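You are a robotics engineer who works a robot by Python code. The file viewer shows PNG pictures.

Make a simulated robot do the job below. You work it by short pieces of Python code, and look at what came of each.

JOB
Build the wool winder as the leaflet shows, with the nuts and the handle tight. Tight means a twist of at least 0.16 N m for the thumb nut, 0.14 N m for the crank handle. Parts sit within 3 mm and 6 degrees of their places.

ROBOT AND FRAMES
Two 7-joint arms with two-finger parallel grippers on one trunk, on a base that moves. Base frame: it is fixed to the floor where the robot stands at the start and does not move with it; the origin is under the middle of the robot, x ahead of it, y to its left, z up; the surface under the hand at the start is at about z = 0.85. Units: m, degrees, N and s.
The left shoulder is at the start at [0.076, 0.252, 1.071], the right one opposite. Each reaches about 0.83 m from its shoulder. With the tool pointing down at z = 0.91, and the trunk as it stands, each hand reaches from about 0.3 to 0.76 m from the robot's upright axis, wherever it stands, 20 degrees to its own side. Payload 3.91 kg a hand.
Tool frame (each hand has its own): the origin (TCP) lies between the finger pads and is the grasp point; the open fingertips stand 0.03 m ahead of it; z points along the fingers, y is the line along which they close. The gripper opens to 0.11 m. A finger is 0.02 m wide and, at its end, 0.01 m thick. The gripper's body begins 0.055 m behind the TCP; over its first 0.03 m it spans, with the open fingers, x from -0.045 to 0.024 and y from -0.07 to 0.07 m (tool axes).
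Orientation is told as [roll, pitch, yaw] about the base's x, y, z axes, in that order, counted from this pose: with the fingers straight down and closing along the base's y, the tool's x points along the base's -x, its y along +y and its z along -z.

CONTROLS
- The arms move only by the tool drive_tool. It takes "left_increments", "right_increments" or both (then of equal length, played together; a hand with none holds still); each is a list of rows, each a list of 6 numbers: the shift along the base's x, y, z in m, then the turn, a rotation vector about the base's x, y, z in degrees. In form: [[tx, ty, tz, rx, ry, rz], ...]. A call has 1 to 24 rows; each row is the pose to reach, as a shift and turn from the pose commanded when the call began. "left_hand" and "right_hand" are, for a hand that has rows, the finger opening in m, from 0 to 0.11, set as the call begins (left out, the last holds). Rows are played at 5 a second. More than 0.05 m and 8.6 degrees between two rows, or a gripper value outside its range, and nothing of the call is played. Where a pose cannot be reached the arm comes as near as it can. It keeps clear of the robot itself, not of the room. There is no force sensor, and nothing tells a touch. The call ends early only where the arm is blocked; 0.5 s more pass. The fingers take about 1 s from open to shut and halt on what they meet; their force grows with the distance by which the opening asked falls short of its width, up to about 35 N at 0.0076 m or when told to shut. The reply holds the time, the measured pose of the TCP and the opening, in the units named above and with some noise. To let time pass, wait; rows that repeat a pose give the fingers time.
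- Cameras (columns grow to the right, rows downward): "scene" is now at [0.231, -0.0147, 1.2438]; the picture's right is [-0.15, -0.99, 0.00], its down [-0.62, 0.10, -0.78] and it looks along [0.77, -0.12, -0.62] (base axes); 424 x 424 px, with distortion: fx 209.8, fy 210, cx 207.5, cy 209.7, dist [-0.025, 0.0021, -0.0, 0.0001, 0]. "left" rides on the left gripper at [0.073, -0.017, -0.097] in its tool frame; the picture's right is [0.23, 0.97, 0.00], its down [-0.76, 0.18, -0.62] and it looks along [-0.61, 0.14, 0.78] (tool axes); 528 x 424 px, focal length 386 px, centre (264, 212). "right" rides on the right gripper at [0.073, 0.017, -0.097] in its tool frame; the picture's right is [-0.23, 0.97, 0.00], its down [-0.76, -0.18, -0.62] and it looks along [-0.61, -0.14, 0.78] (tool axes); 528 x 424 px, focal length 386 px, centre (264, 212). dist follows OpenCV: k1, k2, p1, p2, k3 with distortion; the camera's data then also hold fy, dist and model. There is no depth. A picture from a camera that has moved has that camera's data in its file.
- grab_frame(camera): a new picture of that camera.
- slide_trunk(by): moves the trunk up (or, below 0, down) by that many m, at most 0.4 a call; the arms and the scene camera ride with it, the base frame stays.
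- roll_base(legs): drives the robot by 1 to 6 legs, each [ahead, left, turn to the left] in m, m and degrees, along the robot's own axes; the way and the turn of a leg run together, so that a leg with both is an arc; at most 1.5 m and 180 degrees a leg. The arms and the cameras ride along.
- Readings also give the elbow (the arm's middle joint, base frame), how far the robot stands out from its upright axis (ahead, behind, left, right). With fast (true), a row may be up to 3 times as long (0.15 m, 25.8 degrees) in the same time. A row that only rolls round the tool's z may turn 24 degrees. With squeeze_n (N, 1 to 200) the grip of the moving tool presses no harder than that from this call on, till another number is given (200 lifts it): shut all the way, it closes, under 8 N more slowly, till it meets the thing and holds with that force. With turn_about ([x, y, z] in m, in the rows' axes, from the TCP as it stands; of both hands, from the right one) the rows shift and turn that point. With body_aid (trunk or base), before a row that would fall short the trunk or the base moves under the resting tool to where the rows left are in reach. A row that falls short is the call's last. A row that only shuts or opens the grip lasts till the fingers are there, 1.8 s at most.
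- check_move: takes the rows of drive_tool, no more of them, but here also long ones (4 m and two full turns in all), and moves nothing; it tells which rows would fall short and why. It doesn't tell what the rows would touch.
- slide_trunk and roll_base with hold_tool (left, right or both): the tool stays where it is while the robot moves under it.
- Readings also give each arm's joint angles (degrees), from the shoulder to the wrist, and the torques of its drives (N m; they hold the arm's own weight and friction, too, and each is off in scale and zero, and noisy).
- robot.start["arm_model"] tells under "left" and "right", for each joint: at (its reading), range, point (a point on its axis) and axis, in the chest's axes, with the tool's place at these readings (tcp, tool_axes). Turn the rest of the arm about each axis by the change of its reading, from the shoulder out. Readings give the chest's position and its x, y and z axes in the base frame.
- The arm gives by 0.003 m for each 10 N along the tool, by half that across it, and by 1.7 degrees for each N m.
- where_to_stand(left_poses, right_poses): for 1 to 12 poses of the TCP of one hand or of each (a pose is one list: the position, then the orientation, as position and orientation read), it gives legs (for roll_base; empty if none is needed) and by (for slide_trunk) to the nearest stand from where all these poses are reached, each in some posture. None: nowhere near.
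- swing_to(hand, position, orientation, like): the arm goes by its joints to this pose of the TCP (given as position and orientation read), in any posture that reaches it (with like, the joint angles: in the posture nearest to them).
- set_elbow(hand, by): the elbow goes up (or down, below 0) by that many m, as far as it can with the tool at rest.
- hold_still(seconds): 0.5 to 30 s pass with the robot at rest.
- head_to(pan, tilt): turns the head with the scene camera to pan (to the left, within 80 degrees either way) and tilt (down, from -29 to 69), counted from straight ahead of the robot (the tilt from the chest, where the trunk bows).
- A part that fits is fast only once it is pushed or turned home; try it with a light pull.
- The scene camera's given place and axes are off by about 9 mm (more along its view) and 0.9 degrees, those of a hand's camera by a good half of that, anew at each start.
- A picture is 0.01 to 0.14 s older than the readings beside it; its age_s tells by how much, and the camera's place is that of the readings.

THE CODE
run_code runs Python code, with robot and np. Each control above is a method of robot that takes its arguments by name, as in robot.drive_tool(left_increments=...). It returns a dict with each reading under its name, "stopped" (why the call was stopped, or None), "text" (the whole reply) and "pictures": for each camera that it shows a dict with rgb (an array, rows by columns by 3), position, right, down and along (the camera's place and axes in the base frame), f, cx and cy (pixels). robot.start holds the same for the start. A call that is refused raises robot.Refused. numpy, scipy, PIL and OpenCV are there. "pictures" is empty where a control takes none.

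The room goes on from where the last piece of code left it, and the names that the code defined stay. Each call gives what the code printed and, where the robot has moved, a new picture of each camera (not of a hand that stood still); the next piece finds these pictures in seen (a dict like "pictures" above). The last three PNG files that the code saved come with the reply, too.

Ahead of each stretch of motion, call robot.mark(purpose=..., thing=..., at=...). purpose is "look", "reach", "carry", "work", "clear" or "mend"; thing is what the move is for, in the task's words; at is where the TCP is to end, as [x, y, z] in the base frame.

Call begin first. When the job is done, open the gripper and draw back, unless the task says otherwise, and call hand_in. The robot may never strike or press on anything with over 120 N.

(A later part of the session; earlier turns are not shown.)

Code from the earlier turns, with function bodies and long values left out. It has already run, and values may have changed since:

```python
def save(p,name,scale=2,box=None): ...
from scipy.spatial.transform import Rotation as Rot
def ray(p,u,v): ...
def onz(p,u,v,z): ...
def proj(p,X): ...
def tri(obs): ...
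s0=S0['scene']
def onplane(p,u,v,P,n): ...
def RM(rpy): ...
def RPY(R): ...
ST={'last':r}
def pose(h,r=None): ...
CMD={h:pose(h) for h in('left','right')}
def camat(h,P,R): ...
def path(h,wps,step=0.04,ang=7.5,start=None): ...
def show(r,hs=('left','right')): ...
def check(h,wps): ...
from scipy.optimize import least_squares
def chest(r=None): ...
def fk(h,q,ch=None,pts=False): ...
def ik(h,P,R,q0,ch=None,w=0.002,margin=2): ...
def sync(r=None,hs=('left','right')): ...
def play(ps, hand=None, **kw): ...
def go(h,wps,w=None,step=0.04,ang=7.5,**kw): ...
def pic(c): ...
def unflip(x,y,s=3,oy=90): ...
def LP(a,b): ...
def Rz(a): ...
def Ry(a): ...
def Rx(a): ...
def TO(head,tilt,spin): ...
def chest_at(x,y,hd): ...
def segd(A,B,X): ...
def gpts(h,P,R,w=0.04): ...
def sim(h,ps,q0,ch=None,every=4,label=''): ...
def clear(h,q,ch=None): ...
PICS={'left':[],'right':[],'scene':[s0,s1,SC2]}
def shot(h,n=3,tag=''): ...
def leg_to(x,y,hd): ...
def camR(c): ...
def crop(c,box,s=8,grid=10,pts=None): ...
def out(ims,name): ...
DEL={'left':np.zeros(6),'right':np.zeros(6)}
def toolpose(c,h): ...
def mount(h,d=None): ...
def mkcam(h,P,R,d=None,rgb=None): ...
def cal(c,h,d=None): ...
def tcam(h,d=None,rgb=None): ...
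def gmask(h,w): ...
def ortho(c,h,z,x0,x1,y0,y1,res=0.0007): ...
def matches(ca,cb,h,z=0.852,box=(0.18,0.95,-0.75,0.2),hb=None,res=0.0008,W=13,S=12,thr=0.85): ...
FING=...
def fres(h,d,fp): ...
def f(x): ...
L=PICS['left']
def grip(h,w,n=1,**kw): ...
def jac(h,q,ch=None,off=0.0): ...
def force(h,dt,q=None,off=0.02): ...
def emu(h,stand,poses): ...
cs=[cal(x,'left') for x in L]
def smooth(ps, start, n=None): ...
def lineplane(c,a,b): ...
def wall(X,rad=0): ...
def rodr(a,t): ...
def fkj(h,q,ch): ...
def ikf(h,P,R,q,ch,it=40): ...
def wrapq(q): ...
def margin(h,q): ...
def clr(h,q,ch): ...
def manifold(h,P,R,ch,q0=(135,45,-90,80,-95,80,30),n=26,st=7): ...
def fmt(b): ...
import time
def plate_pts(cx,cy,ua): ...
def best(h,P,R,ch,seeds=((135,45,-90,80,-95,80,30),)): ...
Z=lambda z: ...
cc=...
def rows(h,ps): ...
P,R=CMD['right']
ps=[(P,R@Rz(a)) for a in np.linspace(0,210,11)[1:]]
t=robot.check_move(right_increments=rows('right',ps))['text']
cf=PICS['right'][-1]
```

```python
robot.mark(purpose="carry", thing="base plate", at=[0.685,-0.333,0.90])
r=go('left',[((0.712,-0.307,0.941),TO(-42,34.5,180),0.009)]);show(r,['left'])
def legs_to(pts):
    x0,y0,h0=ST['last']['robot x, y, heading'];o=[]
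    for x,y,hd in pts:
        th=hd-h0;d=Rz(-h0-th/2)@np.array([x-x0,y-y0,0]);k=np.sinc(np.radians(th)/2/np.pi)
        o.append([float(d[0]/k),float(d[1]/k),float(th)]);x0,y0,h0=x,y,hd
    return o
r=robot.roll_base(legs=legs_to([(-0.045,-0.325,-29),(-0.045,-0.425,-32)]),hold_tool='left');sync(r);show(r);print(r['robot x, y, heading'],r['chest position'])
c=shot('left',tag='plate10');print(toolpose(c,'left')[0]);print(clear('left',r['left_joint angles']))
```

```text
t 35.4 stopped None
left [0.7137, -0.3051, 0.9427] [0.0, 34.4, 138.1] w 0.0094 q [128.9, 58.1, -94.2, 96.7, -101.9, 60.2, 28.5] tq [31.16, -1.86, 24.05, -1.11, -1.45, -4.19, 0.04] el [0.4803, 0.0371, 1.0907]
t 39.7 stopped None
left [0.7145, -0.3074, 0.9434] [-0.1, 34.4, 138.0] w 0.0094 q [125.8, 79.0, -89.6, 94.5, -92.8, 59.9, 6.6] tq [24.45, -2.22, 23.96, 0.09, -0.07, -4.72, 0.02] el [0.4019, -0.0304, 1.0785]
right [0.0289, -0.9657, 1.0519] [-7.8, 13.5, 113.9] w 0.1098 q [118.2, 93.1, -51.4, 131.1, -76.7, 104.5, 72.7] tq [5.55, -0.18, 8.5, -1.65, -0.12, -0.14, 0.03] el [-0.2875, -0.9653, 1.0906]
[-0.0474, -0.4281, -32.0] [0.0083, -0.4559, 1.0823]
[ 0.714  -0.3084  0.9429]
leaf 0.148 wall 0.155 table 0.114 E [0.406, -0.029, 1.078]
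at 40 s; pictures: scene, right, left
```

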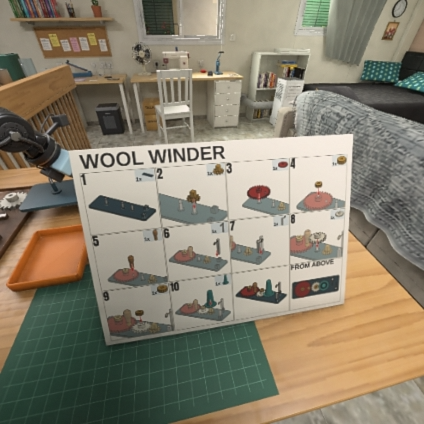

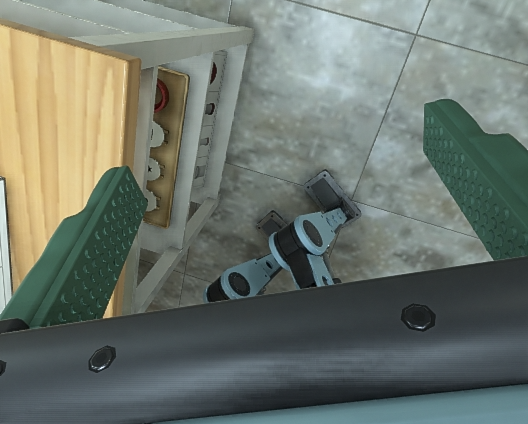

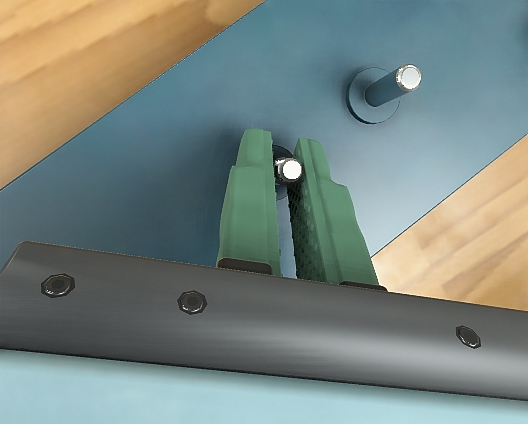

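```python
def simf(h,ps,q0=None,ch=None,every=4):
    q=np.array(ST['last'][h+'_joint angles'] if q0 is None else q0,float);ch=ch or chest()
    for i,(P,R) in enumerate(ps):
        q,ok=ikf(h,P,R,q,ch)
        if i%every==every-1 or i==len(ps)-1 or not ok:
            lf,wl,tb,E=clr(h,q,ch);print(i,P.round(3),q.round().astype(int),'' if ok else 'FAIL','m %.0f j%d leaf %.3f wall %.3f'%(*margin(h,q),lf,wl),E.round(3))
    return q
def raise_elbow(h,q,dz,ch=None):
    ch=ch or chest();P,R,O,J=fkj(h,q,ch);z0=O[3,2];q=np.array(q,float)
    for k in range(200):
        O,J=fkj(h,q,ch)[2:];v=np.linalg.svd(J)[2][-1];d=fkj(h,q+v,ch)[2][3,2]-O[3,2]
        if abs(O[3,2]-z0-dz)<0.003 or abs(d)<1e-4: break
        q,_=ikf(h,P,R,q+v*np.sign(d*(z0+dz-O[3,2])),ch)
    return q
def pinpose(x,y,z,hd,tilt=34.5):
    R=TO(hd,tilt,180);return np.array([x,y,z])-0.0185*R[:,2],R
def turn(h0,h1,n):
    s=np.linspace(0,1,n+1)[1:];s=(0.5-0.5*np.cos(np.pi*s))*0.6+0.4*s;o=[]
    for hd in h0+(h1-h0)*s:
        a=np.clip((hd-45)/66,0,1);b=np.clip((hd+42)/60,0,1)
        o.append(pinpose(0.722-0.044*a,-0.3145+0.012*b-0.02*a,0.927,hd))
    return o
print(CMD['left'][0],pinpose(0.722,-0.3145,0.927,-42)[0])
ps=turn(-42,35,20)+turn(35,111,20)
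for dz in(0,0.06,0.1):
    print('dz',dz);q=simf('left',ps,raise_elbow('left',ST['last']['left_joint angles'],dz),every=5)
```

```text
[ 0.7145 -0.3074  0.9434] [ 0.7142 -0.3075  0.9422]
dz 0
4 [ 0.713 -0.307  0.942] [ 126   79  -91   99 -104   63   29]  m 44 j1 leaf 0.121 wall 0.157 [ 0.408 -0.031  1.078]
9 [ 0.712 -0.306  0.942] [ 127   74  -92  102 -117   74   59]  m 41 j6 leaf 0.081 wall 0.176 [ 0.423 -0.05   1.081]
14 [ 0.712 -0.306  0.942] [ 127   67  -92   98 -122   88   83]  m 27 j6 leaf 0.062 wall 0.210 [ 0.446 -0.084  1.084]
19 [ 0.713 -0.309  0.942] [ 127   62  -92   93 -122   96   95]  m 19 j6 leaf 0.060 wall 0.236 [ 0.459 -0.11   1.086]
24 [ 0.712 -0.312  0.942] [ 127   57  -92   87 -121  103  106]  m 12 j6 leaf 0.060 wall 0.263 [ 0.47  -0.137  1.087]
29 [ 0.7   -0.321  0.942] [ 125   50  -91   76 -116  114  125]  m 1 j6 leaf 0.058 wall 0.304 [ 0.483 -0.178  1.085]
34 [ 0.689 -0.329  0.942] [ 124   44  -88   64 -111  122  142]  m -7 j6 leaf 0.060 wall 0.338 [ 0.489 -0.213  1.08 ]
39 [ 0.682 -0.332  0.942] [ 123   41  -86   56 -107  126  153]  m -11 j6 leaf 0.061 wall 0.353 [ 0.49  -0.228  1.077]
dz 0.06
4 [ 0.713 -0.307  0.942] [ 171   72 -145   99  -95   50   31]  m -1 j1 leaf 0.121 wall 0.177 [ 0.404 -0.038  1.143]
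9 [ 0.712 -0.306  0.942] [ 170   66 -147  102 -107   58   67]  m 0 j1 leaf 0.081 wall 0.209 [ 0.417 -0.064  1.166]
14 [ 0.712 -0.306  0.942] [ 166   57 -146   98 -106   69   92]  m 1 j3 leaf 0.059 wall 0.257 [ 0.435 -0.107  1.188]
19 [ 0.713 -0.309  0.942] [ 162   51 -145   93 -102   75  104]  m 2 j3 leaf 0.053 wall 0.289 [ 0.446 -0.138  1.195]
24 [ 0.712 -0.312  0.942] [ 159   46 -144   87  -96   81  114]  m 3 j3 leaf 0.050 wall 0.317 [ 0.455 -0.168  1.197]
29 [ 0.7   -0.321  0.942] [ 154   40 -142   76  -85   91  129]  m 5 j3 leaf 0.045 wall 0.356 [ 0.466 -0.211  1.192]
34 [ 0.689 -0.329  0.942] [ 148   35 -141   64  -75  100  143]  m 6 j3 leaf 0.043 wall 0.376 [ 0.474 -0.242  1.177]
39 [ 0.682 -0.332  0.942] [ 146   34 -140   56  -68  105  152]  m 7 j3 leaf 0.043 wall 0.377 [ 0.477 -0.255  1.166]
dz 0.1
4 [ 0.713 -0.307  0.942] [ 183   60 -169   99  -84   36   31]  m -22 j3 leaf 0.121 wall 0.228 [ 0.4   -0.066  1.206]
9 [ 0.712 -0.306  0.942] [ 181   49 -172  102  -96   40   72]  m -25 j3 leaf 0.080 wall 0.288 [ 0.406 -0.113  1.245]
14 [ 0.712 -0.306  0.942] [ 175   41 -170   98  -93   50   96]  m -23 j3 leaf 0.053 wall 0.338 [ 0.419 -0.163  1.259]
19 [ 0.713 -0.309  0.942] [ 171   36 -168   93  -87   57  105]  m -21 j3 leaf 0.044 wall 0.360 [ 0.428 -0.195  1.259]
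24 [ 0.712 -0.312  0.942] [ 167   32 -167   87  -79   64  113]  m -20 j3 leaf 0.040 wall 0.372 [ 0.436 -0.223  1.253]
29 [ 0.7   -0.321  0.942] [ 161   27 -165   76  -67   76  126]  m -18 j3 leaf 0.034 wall 0.377 [ 0.447 -0.261  1.238]
34 [ 0.689 -0.329  0.942] [ 155   25 -164   64  -55   88  138]  m -17 j3 leaf 0.031 wall 0.377 [ 0.457 -0.285  1.214]
39 [ 0.682 -0.332  0.942] [ 151   24 -164   56  -49   95  146]  m -17 j3 leaf 0.029 wall 0.377 [ 0.463 -0.293  1.198]
at 40 s; pictures: none, as the robot has not moved
```

```python
ps=turn(-42,35,20)
print(robot.check_move(left_increments=rows('left',ps))['text'])
r=play({'left':ps});show(r,['left']);print(clear('left',r['left_joint angles']))
c=shot('left',tag='plate11');print(toolpose(c,'left')[0],CMD['left'][0])
ps=turn(35,111,20)
print(robot.check_move(left_increments=rows('left',ps))['text'])
```

```text
every row is in reach
t 44.8 stopped None
left [0.7124, -0.3075, 0.9378] [-0.8, 34.4, -145.2] w 0.0094 q [126.0, 62.3, -91.5, 93.1, -122.3, 96.9, 95.2] tq [28.23, -1.92, 19.56, 0.63, -3.9, 0.0, 0.05] el [0.4569, -0.1103, 1.0843]
leaf 0.058 wall 0.237 table 0.107 E [0.457, -0.112, 1.082]
[ 0.7107 -0.3097  0.9372] [ 0.7134 -0.3085  0.9422]
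every row is in reach
at 45 s; pictures: scene, left
```

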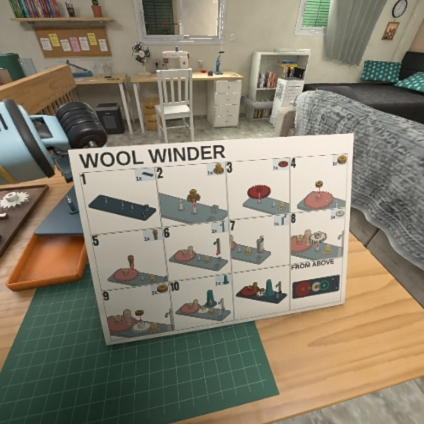

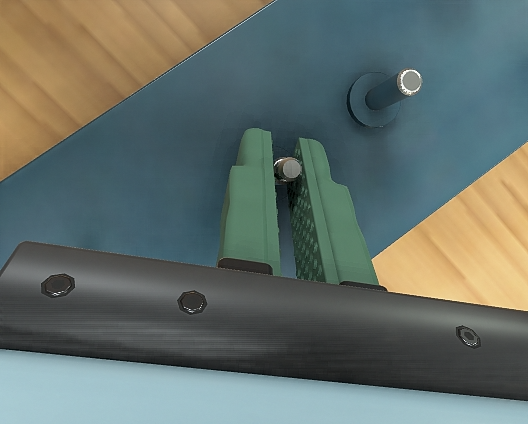

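```python
r=play({'left':ps});show(r,['left']);print(clear('left',r['left_joint angles']))
c=shot('left',tag='plate12');print(toolpose(c,'left')[0],CMD['left'][0])
cc=cal(c,'left');out(crop(c,(0,0,528,300),2,20),'a.png')
```

```text
t 49.7 stopped None
left [0.6802, -0.333, 0.9372] [-0.2, 34.8, -69.0] w 0.0094 q [137.1, 38.6, -119.4, 56.1, -83.4, 112.7, 154.2] tq [31.16, -3.78, 9.77, -4.53, -1.59, 3.82, 0.03] el [0.4837, -0.2377, 1.1314]
leaf 0.050 wall 0.369 table 0.108 E [0.485, -0.238, 1.132]
[ 0.6821 -0.3338  0.937 ] [ 0.6818 -0.3323  0.9422]
at 50 s; pictures: scene, left, a.png
```

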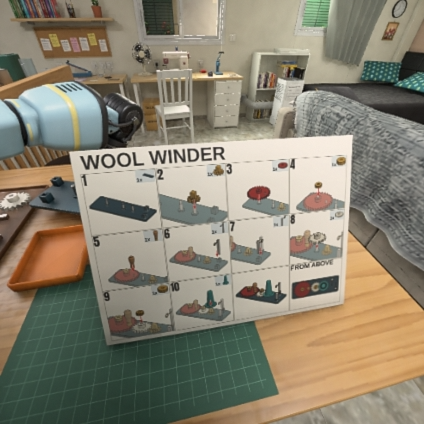

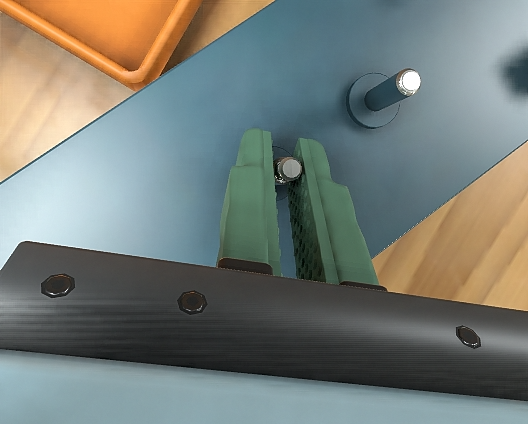

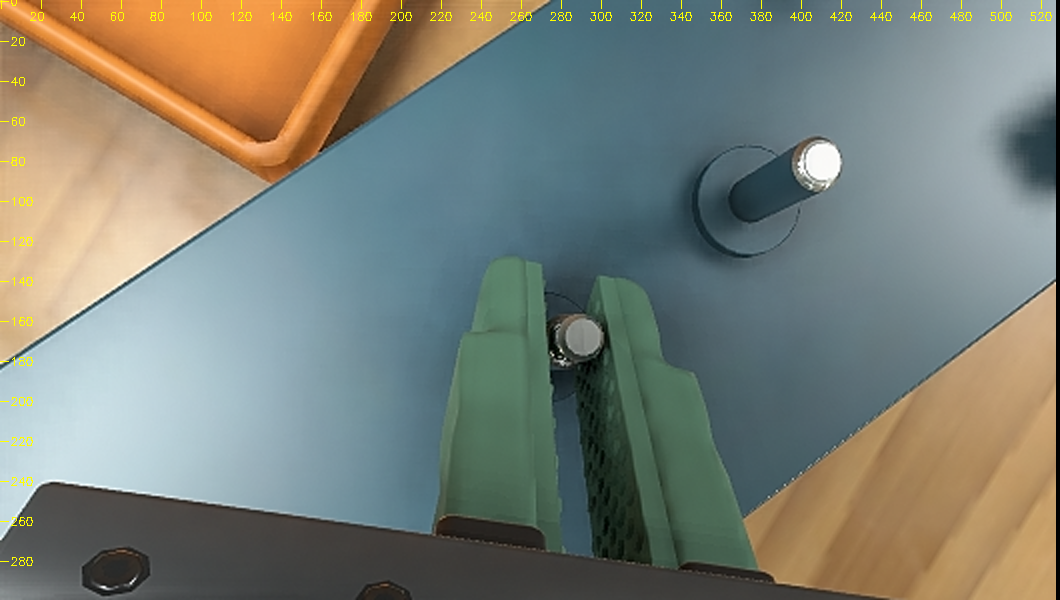

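```python
zt=0.859+0.037
a,b=onz(cc,0,182,zt),onz(cc,275,0,zt);a2,b2=onz(cc,372,257,zt),onz(cc,528,140,zt)
ua=np.degrees(np.arctan2(*(b-a)[1::-1]));u=(b-a)/np.linalg.norm(b-a);v=np.array([-u[1],u[0],0])
Bp=onz(cc,290.5,168,zt+0.044)
print(ua,np.degrees(np.arctan2(*(b2-a2)[1::-1])),'B',Bp,'edges',(a-Bp)@v,(a2-Bp)@v)
for z in(0.866,0.871): d=onz(cc,137,83,z);print('dish corner',d,(d-Bp)@v)
print(plate_pts(Bp[0],Bp[1],ua))
print('tray right edge',onz(cs[1],270,0,0.858),onz(cs[1],209,262,0.858),onz(PICS['scene'][3],114,183.5,0.858))
```

```text
65.84232226253523 67.03359566970744 B [ 0.6786 -0.3231  0.94  ] edges 0.058970994447272246 -0.05952402004428963
dish corner [ 0.6031 -0.3185  0.866 ] 0.07074242237908418
dish corner [ 0.6045 -0.3191  0.871 ] 0.06923814499661375
{'A': array([ 0.6393, -0.4107,  0.    ]), 'B': array([ 0.6786, -0.3231,  0.    ]), 'C': array([ 0.7015, -0.272 ,  0.    ]), 'T': array([ 0.6947, -0.2065,  0.    ]), 'S': array([ 0.7648, -0.2116,  0.    ]), 'corners': array([[ 0.662 , -0.5042,  0.    ],
       [ 0.5544, -0.4559,  0.    ],
       [ 0.7987, -0.1994,  0.    ],
       [ 0.6911, -0.1511,  0.    ]])}
tray right edge [ 0.4555 -0.1291  0.858 ] [ 0.7607 -0.137   0.858 ] [ 0.8408 -0.1293  0.858 ]
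at 50 s; pictures: none, as the robot has not moved
```

```python
P,R=CMD['left']
r=go('left',[((P[0]+0.003,P[1]-0.001,0.912),None,0.008),((P[0]+0.003,P[1]-0.001,0.896),None,0.003)]);show(r,['left'])
c=shot('left',tag='plate13');print(toolpose(c,'left')[0],CMD['left'][0])
```

```text
t 51.9 stopped None
left [0.6845, -0.3344, 0.9024] [0.2, 35.4, -68.9] w 0.0094 q [132.7, 37.4, -119.5, 53.9, -84.3, 109.6, 154.1] tq [20.48, -3.67, 7.41, -2.05, 0.29, 1.68, 0.09] el [0.4836, -0.2481, 1.1147]
[ 0.6853 -0.3358  0.9007] [ 0.6848 -0.3333  0.896 ]
at 52 s; pictures: scene, left
```

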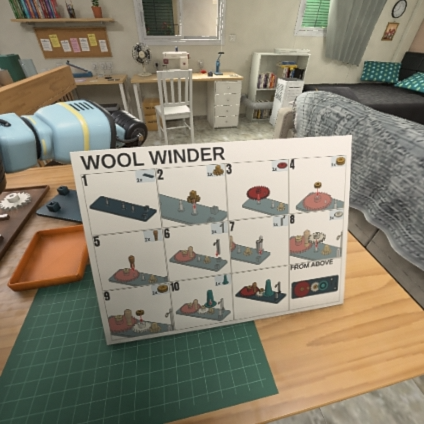

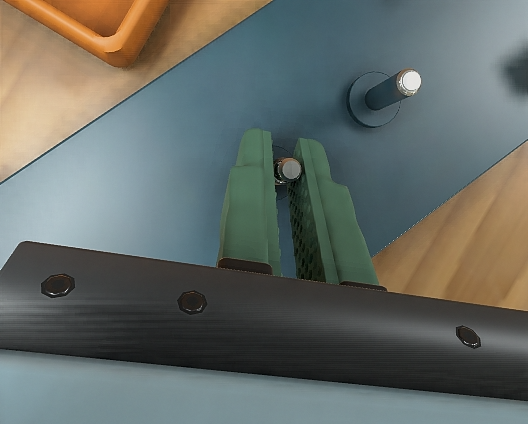

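```python
robot.mark(purpose="clear", thing="base plate", at=[0.68,-0.31,0.97])
P,R=CMD['left']
ps=[(P+Z(0.003),R)]*2+path('left',[(P+Z(0.035),R,0.016),((0.68,-0.31,0.97),TO(85,22,180))],start=(P+Z(0.003),R),step=0.03)
q=simf('left',ps,every=3)
r=play({'left':ps},{'left':0.036});show(r,['left']);print(clear('left',r['left_joint angles']))
c=shot('left',tag='P1');print(toolpose(c,'left')[0],CMD['left'][0])
out(crop(c,(0,0,528,300),2,20),'a.png')
out(crop(L[0],(222,92,286,160),12,10),'b.png')
```

```text
2 [ 0.685 -0.333  0.915] [ 134   38 -119   54  -84  110  154]  m 5 j6 leaf 0.050 wall 0.371 [ 0.486 -0.243  1.119]
5 [ 0.682 -0.322  0.95 ] [ 141   45 -118   67  -87  107  146]  m 8 j6 leaf 0.067 wall 0.329 [ 0.477 -0.196  1.145]
7 [ 0.68 -0.31  0.97] [ 146   52 -116   77  -89  103  136]  m 12 j6 leaf 0.081 wall 0.290 [ 0.464 -0.154  1.153]
t 54.8 stopped None
left [0.6805, -0.3085, 0.9659] [0.0, 22.2, -94.9] w 0.0357 q [146.1, 52.5, -117.4, 76.7, -89.2, 102.6, 136.2] tq [14.12, -4.48, 7.27, -1.19, -0.05, 0.06, 0.05] el [0.4612, -0.1555, 1.1557]
leaf 0.079 wall 0.291 table 0.149 E [0.462, -0.154, 1.153]
[ 0.6798 -0.3096  0.9658] [ 0.68 -0.31  0.97]
at 55 s; pictures: scene, left, a.png, b.png
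```

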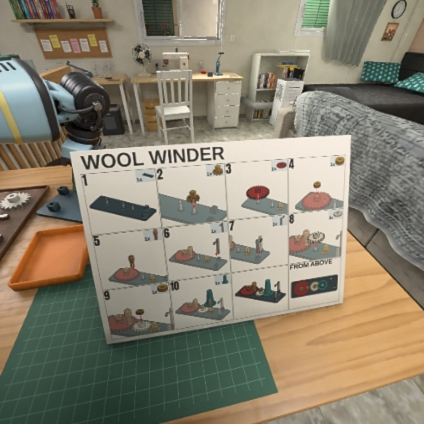

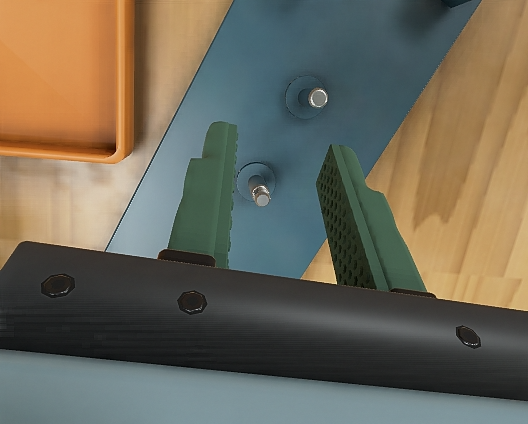

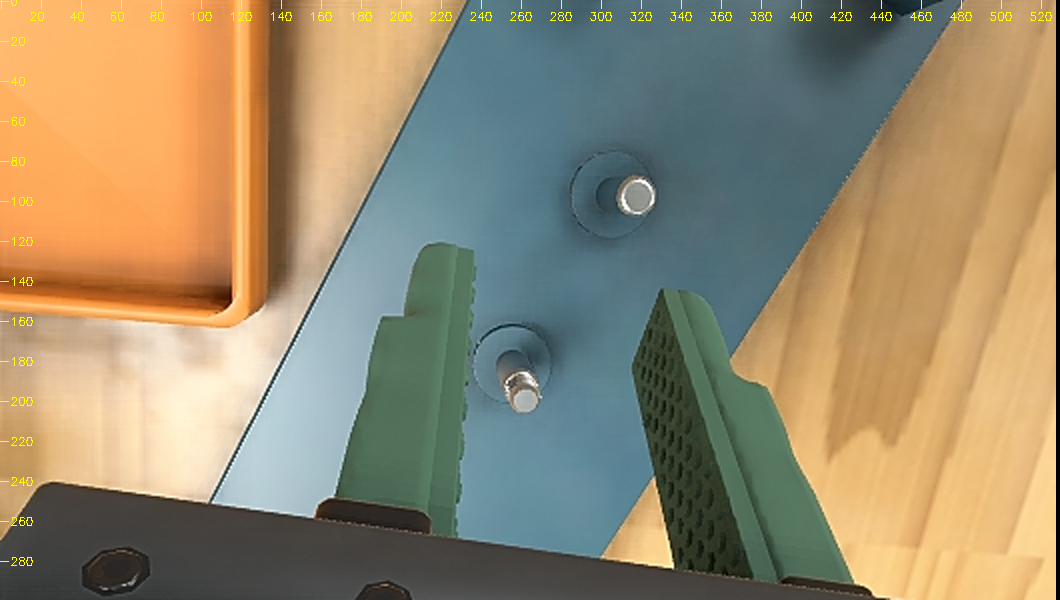

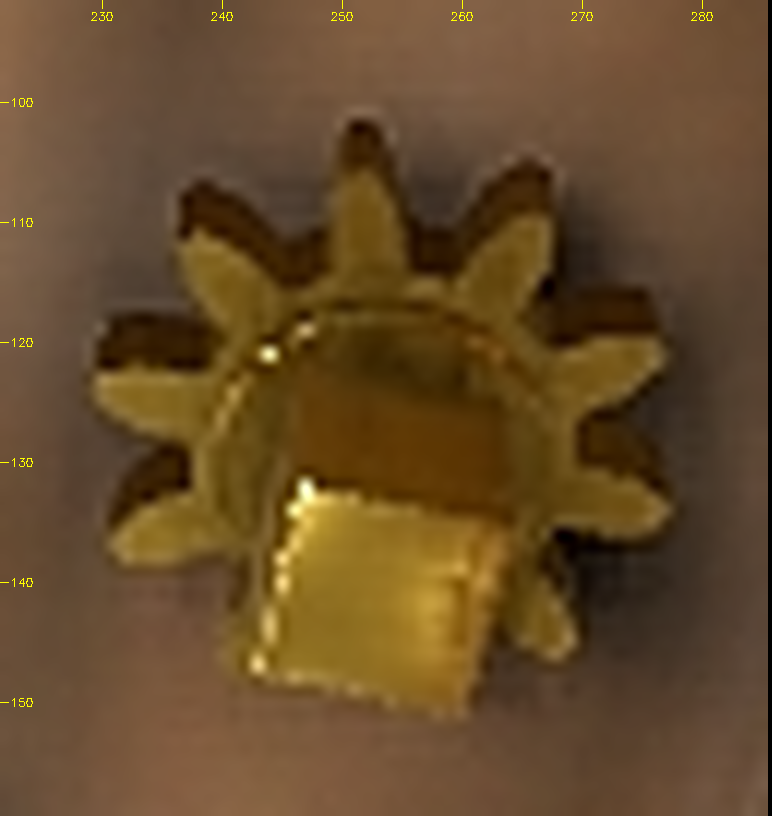

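```python
def ang(a,b): return float(np.degrees(np.arctan2(b[1]-a[1],b[0]-a[0])))
sq=[onz(cs[0],*p,0.895) for p in((246.5,132),(264,134.5),(260.5,151),(242.3,147.5))]
print(np.mean(sq,0),[round(ang(sq[i],sq[(i+1)%4]),1) for i in range(4)],[round(np.linalg.norm(sq[i]-sq[(i+1)%4]),4) for i in range(4)])
print('gear centre',onz(cs[0],253.3,128,0.863),'tip dia',np.linalg.norm(onz(cs[0],229,124,0.863)-onz(cs[0],277.3,134,0.863)))
print('cone top',tri([(cs[0],246.5,45),(s0,118,233),(cs[1],524,212)]),'cone base',onz(cs[2],131,24,0.856))
Rp=TO(90,14,0);Pp=np.array([0.641,0.1265,0.876])-0.03*Rp[:,2]
wps=[((0.70,-0.23,0.985),TO(88,14,125)),((0.665,-0.05,1.0),TO(90,14,45)),(Pp-0.085*Rp[:,2],Rp)]
ps=path('left',wps,ang=8.4)+path('left',[(Pp,Rp)],start=wps[-1],step=0.03);print(len(ps))
q=simf('left',ps,every=3)
```

```text
[0.6408 0.1262 0.895 ] [93.6, 1.9, -89.8, 177.4] [np.float64(0.0154), np.float64(0.0167), np.float64(0.0166), np.float64(0.0158)]
gear centre [0.644  0.1263 0.863 ] tip dia 0.04709626984945822
cone top (array([0.5454, 0.1076, 0.9536]), [0.0042, 0.0059, 0.0021]) cone base [0.5392 0.1104 0.856 ]
26
2 [ 0.689 -0.276  0.976] [ 148   57 -117   76  -90  102  109]  m 13 j6 leaf 0.110 wall 0.265 [ 0.453 -0.128  1.151]
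5 [ 0.697 -0.241  0.983] [ 149   61 -116   73  -89  101   81]  m 14 j6 leaf 0.143 wall 0.245 [ 0.445 -0.109  1.147]
8 [ 0.693 -0.194  0.988] [ 152   67 -116   74  -91  103   53]  m 12 j6 leaf 0.177 wall 0.215 [ 0.43  -0.079  1.141]
11 [ 0.682 -0.14   0.992] [ 156   73 -117   75  -95  105   24]  m 10 j6 leaf 0.212 wall 0.181 [ 0.41  -0.047  1.13 ]
14 [ 0.672 -0.086  0.997] [ 160   79 -117   75  -99  108   -6]  m 7 j6 leaf 0.234 wall 0.154 [ 0.391 -0.022  1.117]
17 [ 0.661 -0.025  0.998] [ 164   85 -117   73 -105  110  -37]  m 5 j6 leaf 0.237 wall 0.130 [ 0.372 -0.002  1.101]
20 [0.649 0.049 0.992] [ 167   90 -115   67 -113  110  -72]  m 3 j1 leaf 0.238 wall 0.089 [0.355 0.013 1.084]
23 [0.641 0.106 0.96 ] [ 167   93 -116   60 -116  104  -95]  m 3 j1 leaf 0.238 wall 0.049 [0.344 0.021 1.07 ]
25 [0.641 0.119 0.905] [ 163   95 -122   59 -112   95  -95]  m 7 j1 leaf 0.238 wall 0.035 [0.338 0.025 1.059]
at 55 s; pictures: none, as the robot has not moved
```

```python
robot.mark(purpose="reach", thing="brass pinion", at=[0.641,0.119,0.905])
print(check('left',wps+[(Pp,Rp)]))
r=go('left',wps[:1],ang=8.4,w=0.04);show(r,['left'])
c=shot('left',tag='P2');print(toolpose(c,'left')[0],CMD['left'][0])
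out(crop(c,(0,0,528,300),2,20),'a.png')
r=go('left',wps[1:],ang=8.4);show(r,['left']);print(clear('left',r['left_joint angles']))
c=shot('left',tag='pin0');print(toolpose(c,'left')[0],CMD['left'][0])
out(crop(c,(0,0,528,300),2,20),'b.png')
```

```text
every row is in reach
t 56.8 stopped None
left [0.6979, -0.2276, 0.98] [-11.7, 8.2, -148.0] w 0.0408 q [150.4, 62.3, -117.2, 72.9, -88.8, 101.1, 71.4] tq [11.62, -7.17, 7.75, -1.31, 0.11, -0.12, 0.04] el [0.44, -0.101, 1.1467]
[ 0.6978 -0.2297  0.9812] [ 0.7   -0.23   0.985]
t 60.6 stopped None
left [0.6406, 0.1009, 0.982] [0.2, -13.8, 90.1] w 0.0408 q [159.4, 91.7, -105.8, 60.0, -116.8, 107.7, -95.8] tq [3.21, -12.11, 6.33, 2.71, -0.04, -0.17, 0.09] el [0.3469, 0.0167, 1.0771]
leaf 0.236 wall 0.055 table 0.166 E [0.348, 0.018, 1.076]
[0.6405 0.0997 0.9834] [0.641  0.0987 0.9876]
at 61 s; pictures: scene, left, a.png, b.png
```

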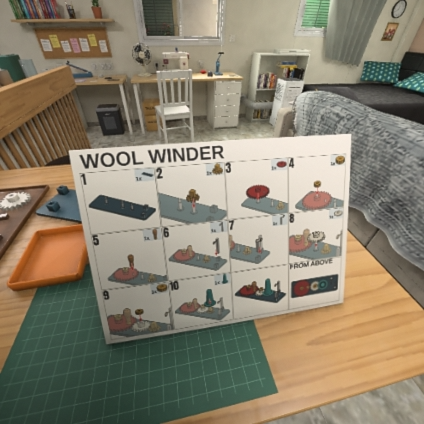

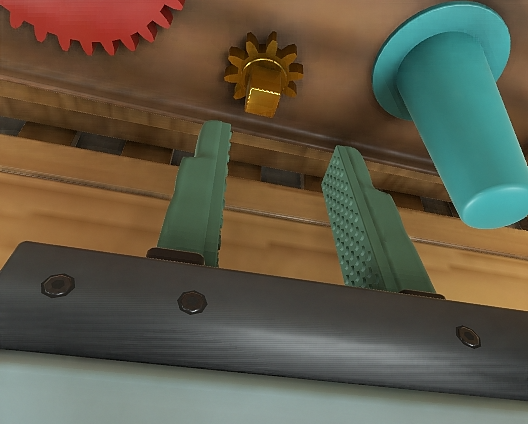

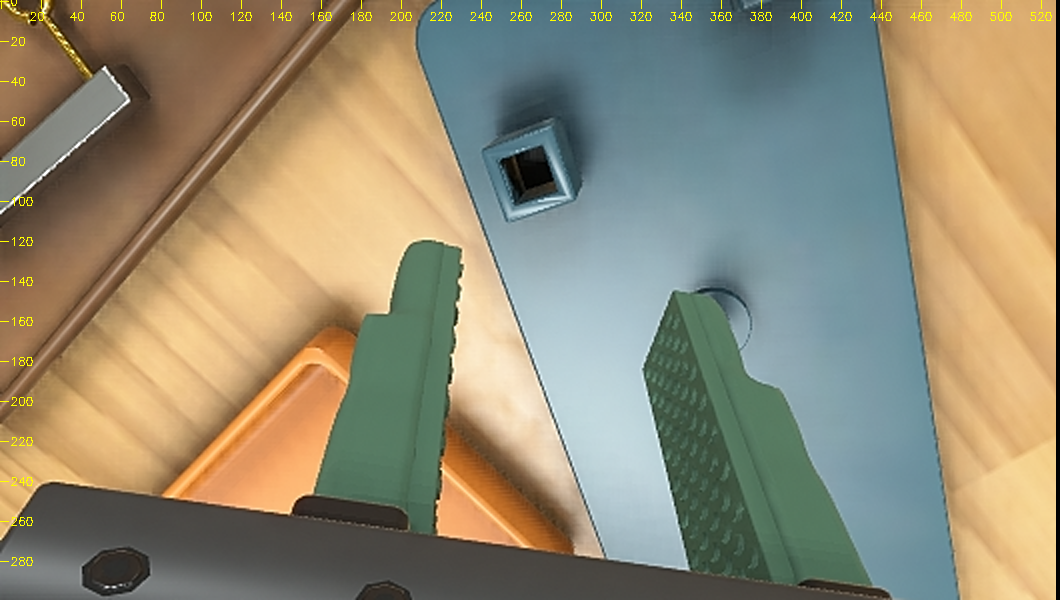

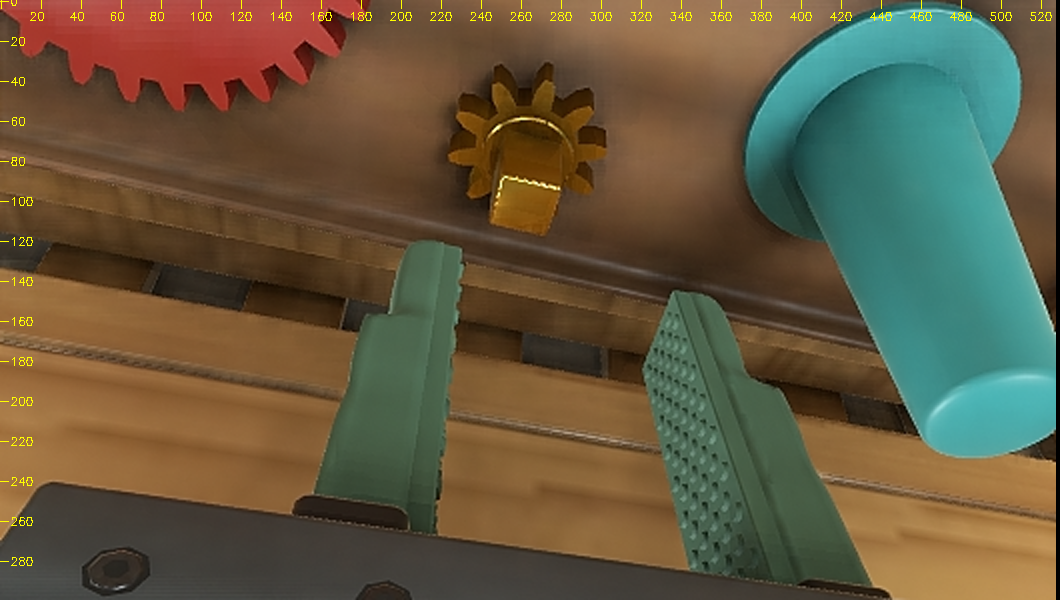

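```python
T={c['tag']:c for c in L};print(list(T))
out([crop(T['pin0'],(215,25,310,125),10,10)],'a.png')
out([crop(T['P2'],(232,50,298,118),9,10),crop(T['P2'],(30,20,85,65),9,10)],'b.png')
out([crop(T['LL2'],(248,78,322,190),7,10),crop(T['tray'],(292,50,332,95),7,10),crop(T['toplate0'],(0,158,40,200),7,10)],'c.png')
```

```text
['start', 'LL2', 'tray', 'toplate0', 'plate1', 'plate2', 'plate3', 'plate4', 'plate5', 'plate6', 'plate7', 'plate8', 'plate9', 'plate10', 'plate11', 'plate12', 'plate13', 'P1', 'P2', 'pin0']
at 61 s; pictures: a.png, b.png, c.png
```

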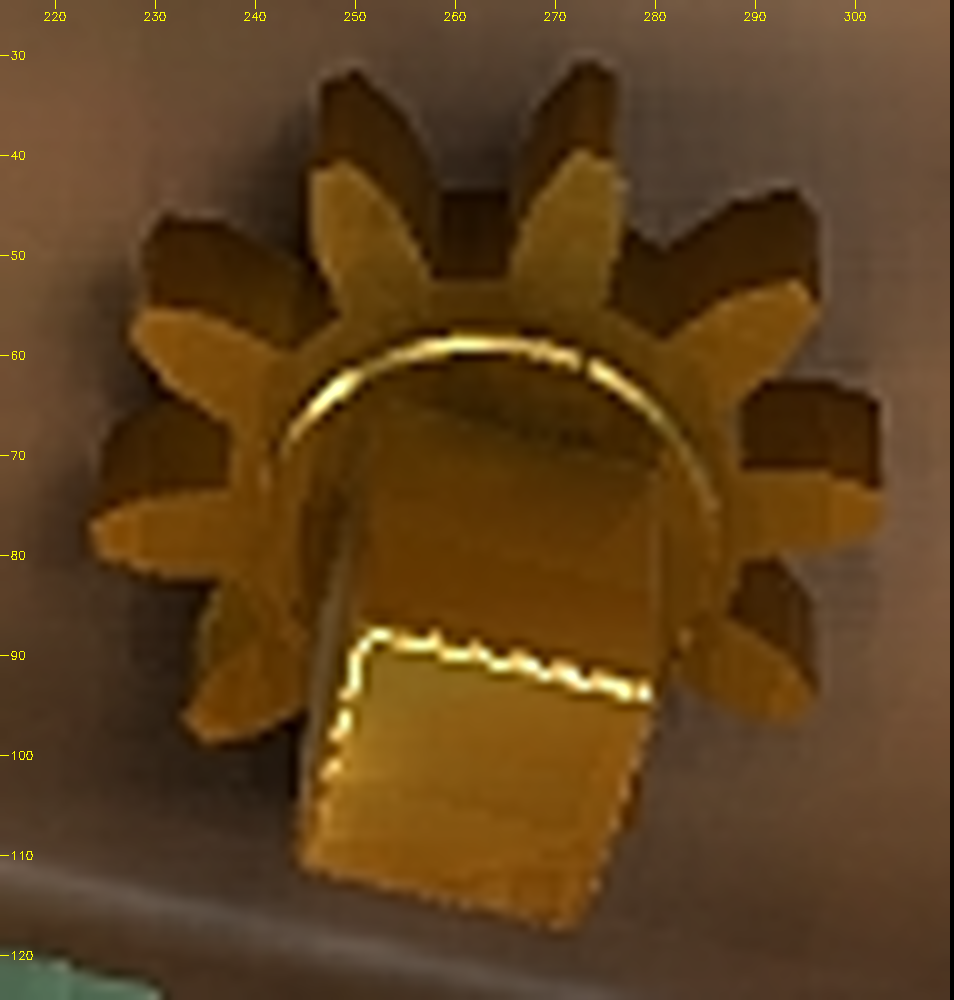

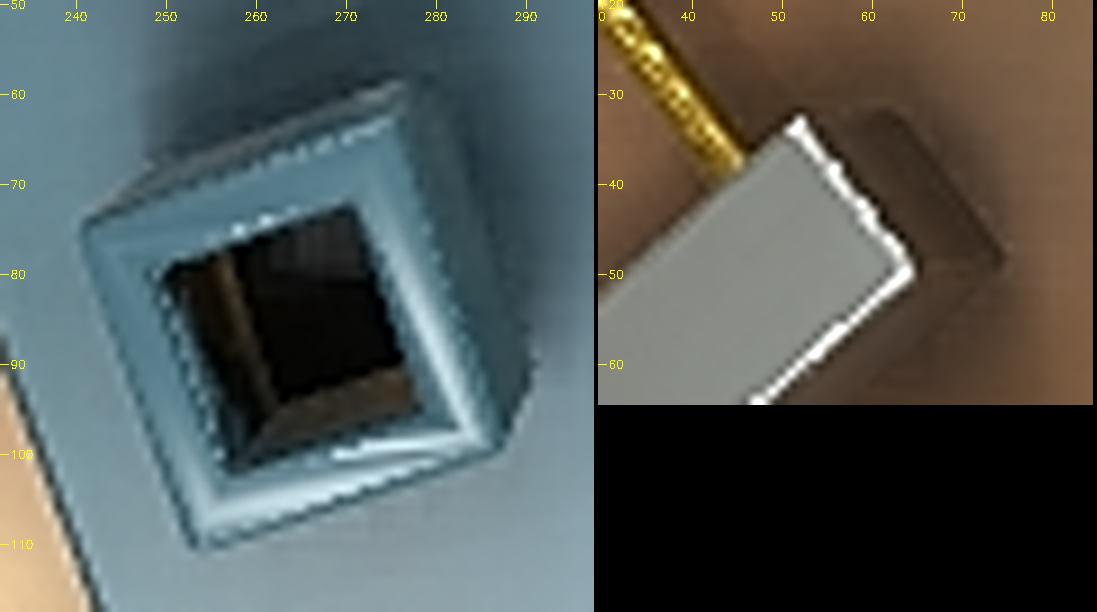

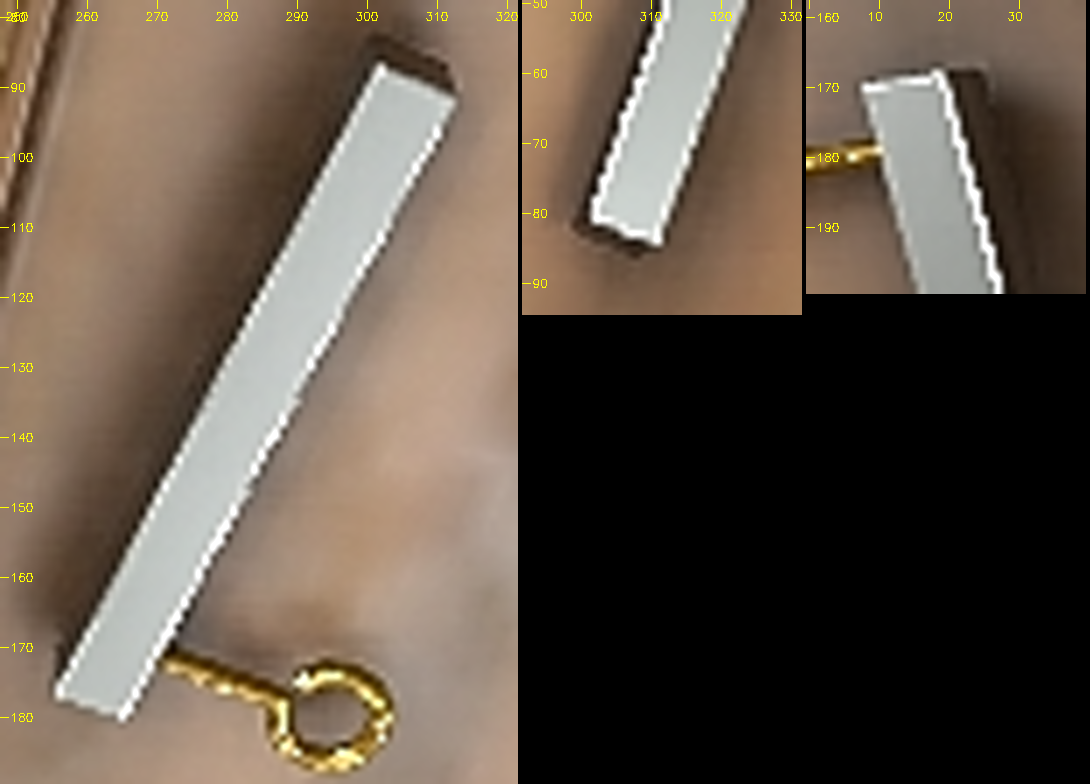

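```python
def ctr(c,u,v,r=22,s=6): return crop(c,(u-r,v-r,u+r,v+r),s,10)
out([ctr(T['start'],113,35,24,7),ctr(T['LL2'],361,171,24,7),ctr(T['LL2'],365,46,24,7),ctr(T['tray'],266,121,24,7)],'a.png')
out([ctr(T['P1'],308,97,28,8),ctr(T['P1'],256,185,28,8),ctr(T['plate13'],384,98,42,6)],'b.png')
out([ctr(T['plate2'],359,57,36,7),ctr(T['plate3'],377,82,42,6),ctr(T['plate3'],274,172,32,7)],'c.png')
```

```text
at 61 s; pictures: a.png, b.png, c.png
```

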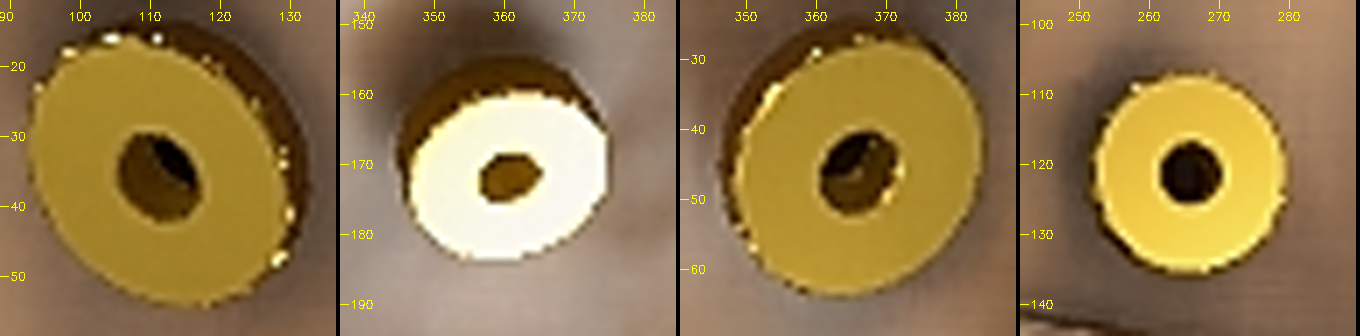

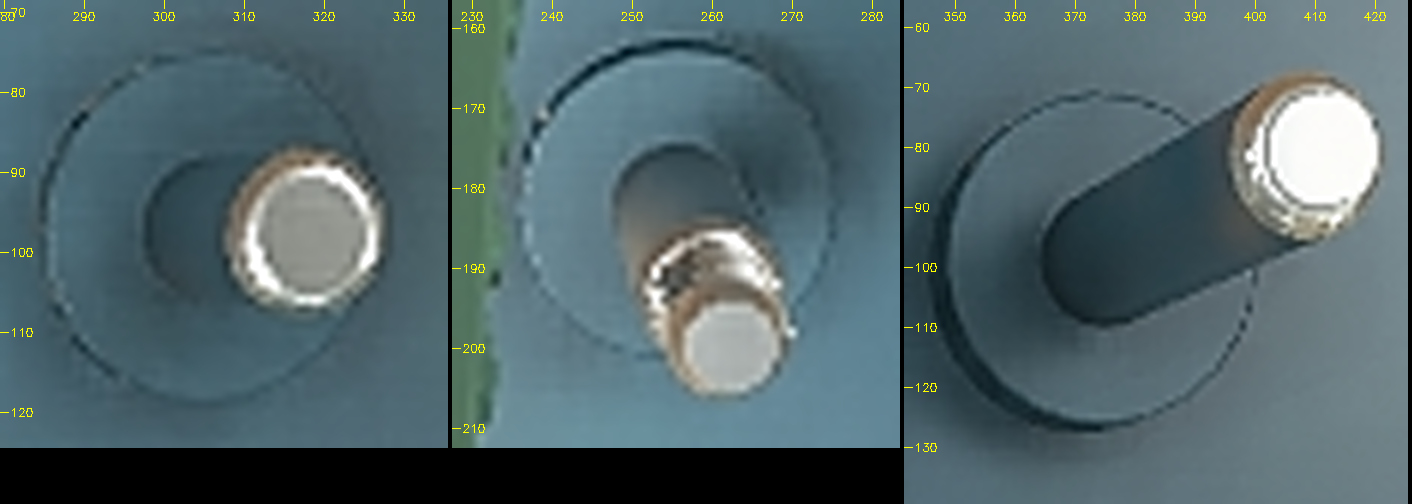

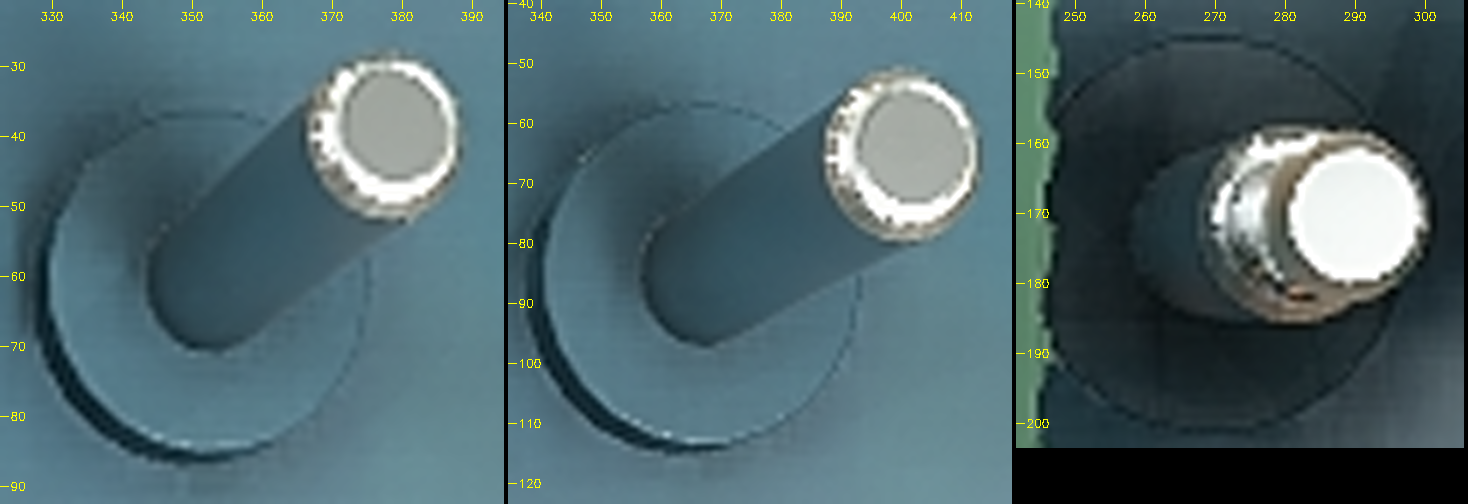

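```python
def avgpose(c,h):
    P,R=toolpose(c,h)
    return (P+c['P'])/2,Rot.from_rotvec(Rot.from_matrix(c['R']@R.T).as_rotvec()*0.4).as_matrix()@R
class BA:
    def __init__(s,h): s.h=h;s.p={};s.pr={};s.obs=[];s.tobs=[];s.extra=[]
    def var(s,n,v,sig=None):
        if n not in s.p: s.p[n]=np.atleast_1d(np.array(v,float))
        if sig is not None: s.pr[n]=(np.atleast_1d(np.array(v,float)),np.array(sig,float))
    def add(s,tag,fn,u,v,sg=0.5):
        if isinstance(fn,str):
            n=fn;s.var(n,onz(cal(T[tag],s.h),u,v,0.86),0.2);fn=lambda p,n=n:p[n]
        s.var('pose_'+tag,np.zeros(6),[6e-4]*3+[1.3e-3]*3);s.obs.append((tag,fn,u,v,sg))
    def cam(s,tag,p=None):
        p=p or s.p;c=T[tag]
        if 'avg' not in c: c['avg']=avgpose(c,s.h)
        P,R=c['avg'];e=p.get('pose_'+tag,np.zeros(6))
        cc=mkcam(s.h,P+e[:3],Rot.from_rotvec(e[3:]).as_matrix()@R,p['d'],c['rgb']);cc['f']=385.5*(1+p['f'][0]);cc['P']=P+e[:3];cc['R']=Rot.from_rotvec(e[3:]).as_matrix()@R;return cc
    def res(s,p):
        cams={t:s.cam(t,p) for t in{o[0] for o in s.obs}}
        r=[(proj(cams[t],fn(p))-[u,v])/sg for t,fn,u,v,sg in s.obs]
        ct=tcam(s.h,p['d']);ct['f']=385.5*(1+p['f'][0]);fp=p['fing']
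        r+=[(proj(ct,[sx*fp[0],sy*(w/2+fp[1]),0.03+fp[2]])-[u,v])/0.7 for w,sy,sx,u,v in FING[s.h]]
        r+=[np.atleast_1d(fn(p,ct,cams)) for fn in s.extra]
        r+=[(p[n]-v)/sg for n,(v,sg) in s.pr.items()]
        return np.concatenate(r)
    def solve(s,free=None,verbose=True,nfev=25):
        ns=free or list(s.p);sz=np.cumsum([0]+[len(s.p[n]) for n in ns])
        def un(x): d=dict(s.p);d.update({n:x[sz[i]:sz[i+1]] for i,n in enumerate(ns)});return d
        o=least_squares(lambda x:s.res(un(x)),np.concatenate([s.p[n] for n in ns]),x_scale=1e-3,loss='soft_l1',f_scale=2,max_nfev=nfev)
        s.p=un(o.x);sd=np.sqrt(np.diag(np.linalg.pinv(o.jac.T@o.jac)));s.sd={n:sd[sz[i]:sz[i+1]] for i,n in enumerate(ns)}
        if verbose:
            e=o.fun[:2*len(s.obs)].reshape(-1,2);print('rms',np.sqrt((e**2).mean()),'bad',[(s.obs[i][0],s.obs[i][2],s.obs[i][3],e[i].round(1).tolist()) for i in np.where(np.abs(e).max(1)>2.5)[0]])
    def pp(s,*ns):
        for n in ns: print(n,(s.p[n]*1000).round(2),'+-',(s.sd.get(n,np.zeros(1))*1000).round(2))
b=BA('left');b.var('d',np.zeros(6),[.004]*3+[.008]*3);b.p['d']=DEL['left'].copy();b.var('f',0,0.001);b.var('fing',[0.0095,0,0],[.001,.0007,.0007])
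b.var('pl0',[0.7895,-0.488,np.radians(-68.6)]);b.var('pl',[0.682,-0.325,np.radians(66)]);b.var('dim',[0.096,0.056,0.862,0.040,0.034]) # AB, BC, collar z, B height, C height
def PL(p,k,u,v,z): x,y,a=p[k];return np.array([x+u*np.cos(a)-v*np.sin(a),y+u*np.sin(a)+v*np.cos(a),z])
def pinf(k,n,top):
    return lambda p:PL(p,k,{'A':-p['dim'][0],'B':0,'C':p['dim'][1]}[n],0,p['dim'][2]+top*(p['dim'][4] if n=='C' else p['dim'][3]))
for t,k,n,top,u,v in[('plate1','pl0','B',0,279,56.7),('plate1','pl0','B',1,292.7,33),('plate1','pl0','A',0,163.3,158.2),('plate1','pl0','A',1,154.7,152.7),('plate2','pl0','B',0,268.7,135),('plate2','pl0','B',1,285,122.7),('plate2','pl0','C',0,352.6,60.6),('plate2','pl0','C',1,378.9,38.4),('plate3','pl0','C',0,366.75,84.9),('plate3','pl0','C',1,401.7,64),('plate3','pl0','B',1,289.9,170.1),('plate3','pl0','B',0,269.9,173.1),
  ('P1','pl','C',1,318.9,97.6),('P1','pl','C',0,305.6,96.75),('P1','pl','B',1,262.4,199.6),('P1','pl','B',0,255.9,181.8),('plate13','pl','C',1,411.3,80.2),('plate13','pl','C',0,374.4,98.4)]:
    b.add(t,pinf(k,n,top),u,v,0.4)
for n,ob in dict(nut1=[('start',111.2,35.8),('LL2',360.8,171.8)],nut2=[('LL2',366.2,46.2),('tray',265.9,121.2)],tb1=[('LL2',313,91.7),('tray',301.2,80.7)],tb2=[('LL2',301.7,86.3),('tray',311.5,84.7)],tt1=[('LL2',265.2,180.6),('toplate0',7.3,169.2),('P2',51.8,32.2)],tt2=[('LL2',255.3,176.7),('toplate0',19.3,167.3),('P2',64.8,49.8)],
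   q1=[('start',246.5,132),('pin0',280,93.5)],q2=[('start',264,134.5),('pin0',272,117.7)],q3=[('start',260.5,151),('pin0',244.5,111.3)],q4=[('start',242.3,147.5),('pin0',250.3,87.3)]).items():
    for t,u,v in ob: b.add(t,n,u,v,0.6)
b.var('pinion',[0.643,0.1265,0.864,0.0225,0.0])
def toothf(n,k,N): return lambda p:p[n][:3]+p[n][3]*np.array([np.cos(p[n][4]+2*np.pi*k/N),np.sin(p[n][4]+2*np.pi*k/N),0])
def addteeth(b,n,N,ob):
    ph=[]
    for t,u,v in ob:
        X=onz(b.cam(t),u,v,b.p[n][2]);ph.append(np.arctan2(X[1]-b.p[n][1],X[0]-b.p[n][0]))
    ph=np.array(ph);b.p[n][4]=np.angle(np.exp(1j*N*ph).mean())/N
    for (t,u,v),a in zip(ob,ph): b.add(t,toothf(n,int(round((a-b.p[n][4])*N/2/np.pi)),N),u,v,0.6)
addteeth(b,'pinion',10,[('pin0',*x) for x in[(247.5,41),(274.3,40),(295.5,54),(303,76),(295,95.5),(233.7,97.7),(223.5,79),(228,57)]]+[('start',*x) for x in[(251.5,106),(266.5,110),(277,121),(277.3,134),(268.7,146),(230.7,137.3),(229.3,124),(236.8,111.3)]])
t=time.time();b.solve();print(time.time()-t);b.pp('d','f','fing','pl','dim','pinion','nut1','nut2','tb1','tb2','tt1','tt2','q1','q2','q3','q4',*[n for n in b.p if n.startswith('pose')])
```

```text
rms 0.5154171629459866 bad []
12.496073722839355
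d [  1.52  -8.65  -3.81 -16.83  -0.23   1.41] +- [0.57 0.36 1.65 1.93 1.95 1.82]
f [-0.06] +- [0.99]
fing [9.55 0.78 2.76] +- [0.14 0.26 1.4 ]
pl [ 680.81 -323.48 1153.23] +- [0.57 0.82 4.85]
dim [ 96.69  56.31 863.95  39.73  30.1 ] +- [0.71 0.55 1.98 0.57 0.42]
pinion [649.4  133.17 848.29  24.51 298.32] +- [3.52 1.34 7.06 0.59 5.79]
nut1 [586.84   1.98 862.32] +- [1.1  0.8  2.49]
nut2 [469.84 -40.33 861.07] +- [0.87 0.78 3.38]
tb1 [517.5  -71.42 859.19] +- [1.19 0.67 3.5 ]
tb2 [515.07 -82.93 859.55] +- [1.19 0.65 3.54]
tt1 [618.43 -92.02 862.8 ] +- [0.61 0.62 1.52]
tt2 [ 616.12 -103.09  862.73] +- [0.6  0.59 1.52]
q1 [640.76 124.86 873.45] +- [3.31 1.32 6.56]
q2 [640.76 142.09 873.33] +- [3.32 1.58 6.53]
q3 [657.83 142.18 873.06] +- [3.7  1.57 6.57]
q4 [657.73 124.64 873.79] +- [3.7  1.36 6.61]
pose_plate1 [ 0.04 -0.16  0.1  -0.15 -0.13  0.2 ] +- [0.46 0.43 0.58 1.26 1.27 1.21]
pose_plate2 [-0.09 -0.07  0.2   0.06  0.02  0.04] +- [0.37 0.39 0.49 1.26 1.26 1.23]
pose_plate3 [ 0.06  0.23 -0.07  0.15  0.22 -0.77] +- [0.42 0.4  0.46 1.25 1.26 1.29]
pose_P1 [-0.36  0.15 -0.13 -0.11 -0.05 -0.13] +- [0.5  0.55 0.54 1.28 1.27 1.3 ]
pose_plate13 [ 0.36 -0.14 -0.16  0.04 -0.3  -0.11] +- [0.5  0.55 0.58 1.29 1.3  1.3 ]
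pose_start [-0.45  1.17  0.01  0.83  0.41  0.58] +- [0.6  0.96 0.59 1.38 1.29 1.33]
pose_LL2 [ 0.15 -0.1   0.06 -0.06 -0.25  0.09] +- [0.54 0.55 0.58 1.27 1.26 1.28]
pose_tray [ 0.03  0.23 -0.04  0.22 -0.1   0.05] +- [0.55 0.61 0.6  1.3  1.26 1.3 ]
pose_toplate0 [-0.18 -0.06 -0.05 -0.24  0.3   0.15] +- [0.53 0.54 0.59 1.22 1.24 1.27]
pose_P2 [ 0.07 -0.08 -0.07 -0.12 -0.08 -0.01] +- [0.58 0.5  0.59 1.28 1.3  1.29]
pose_pin0 [ 6.25 -5.96 -3.26 -0.76 -0.73  0.38] +- [4.07 2.95 2.58 1.38 1.37 1.31]
at 61 s; pictures: none, as the robot has not moved
```

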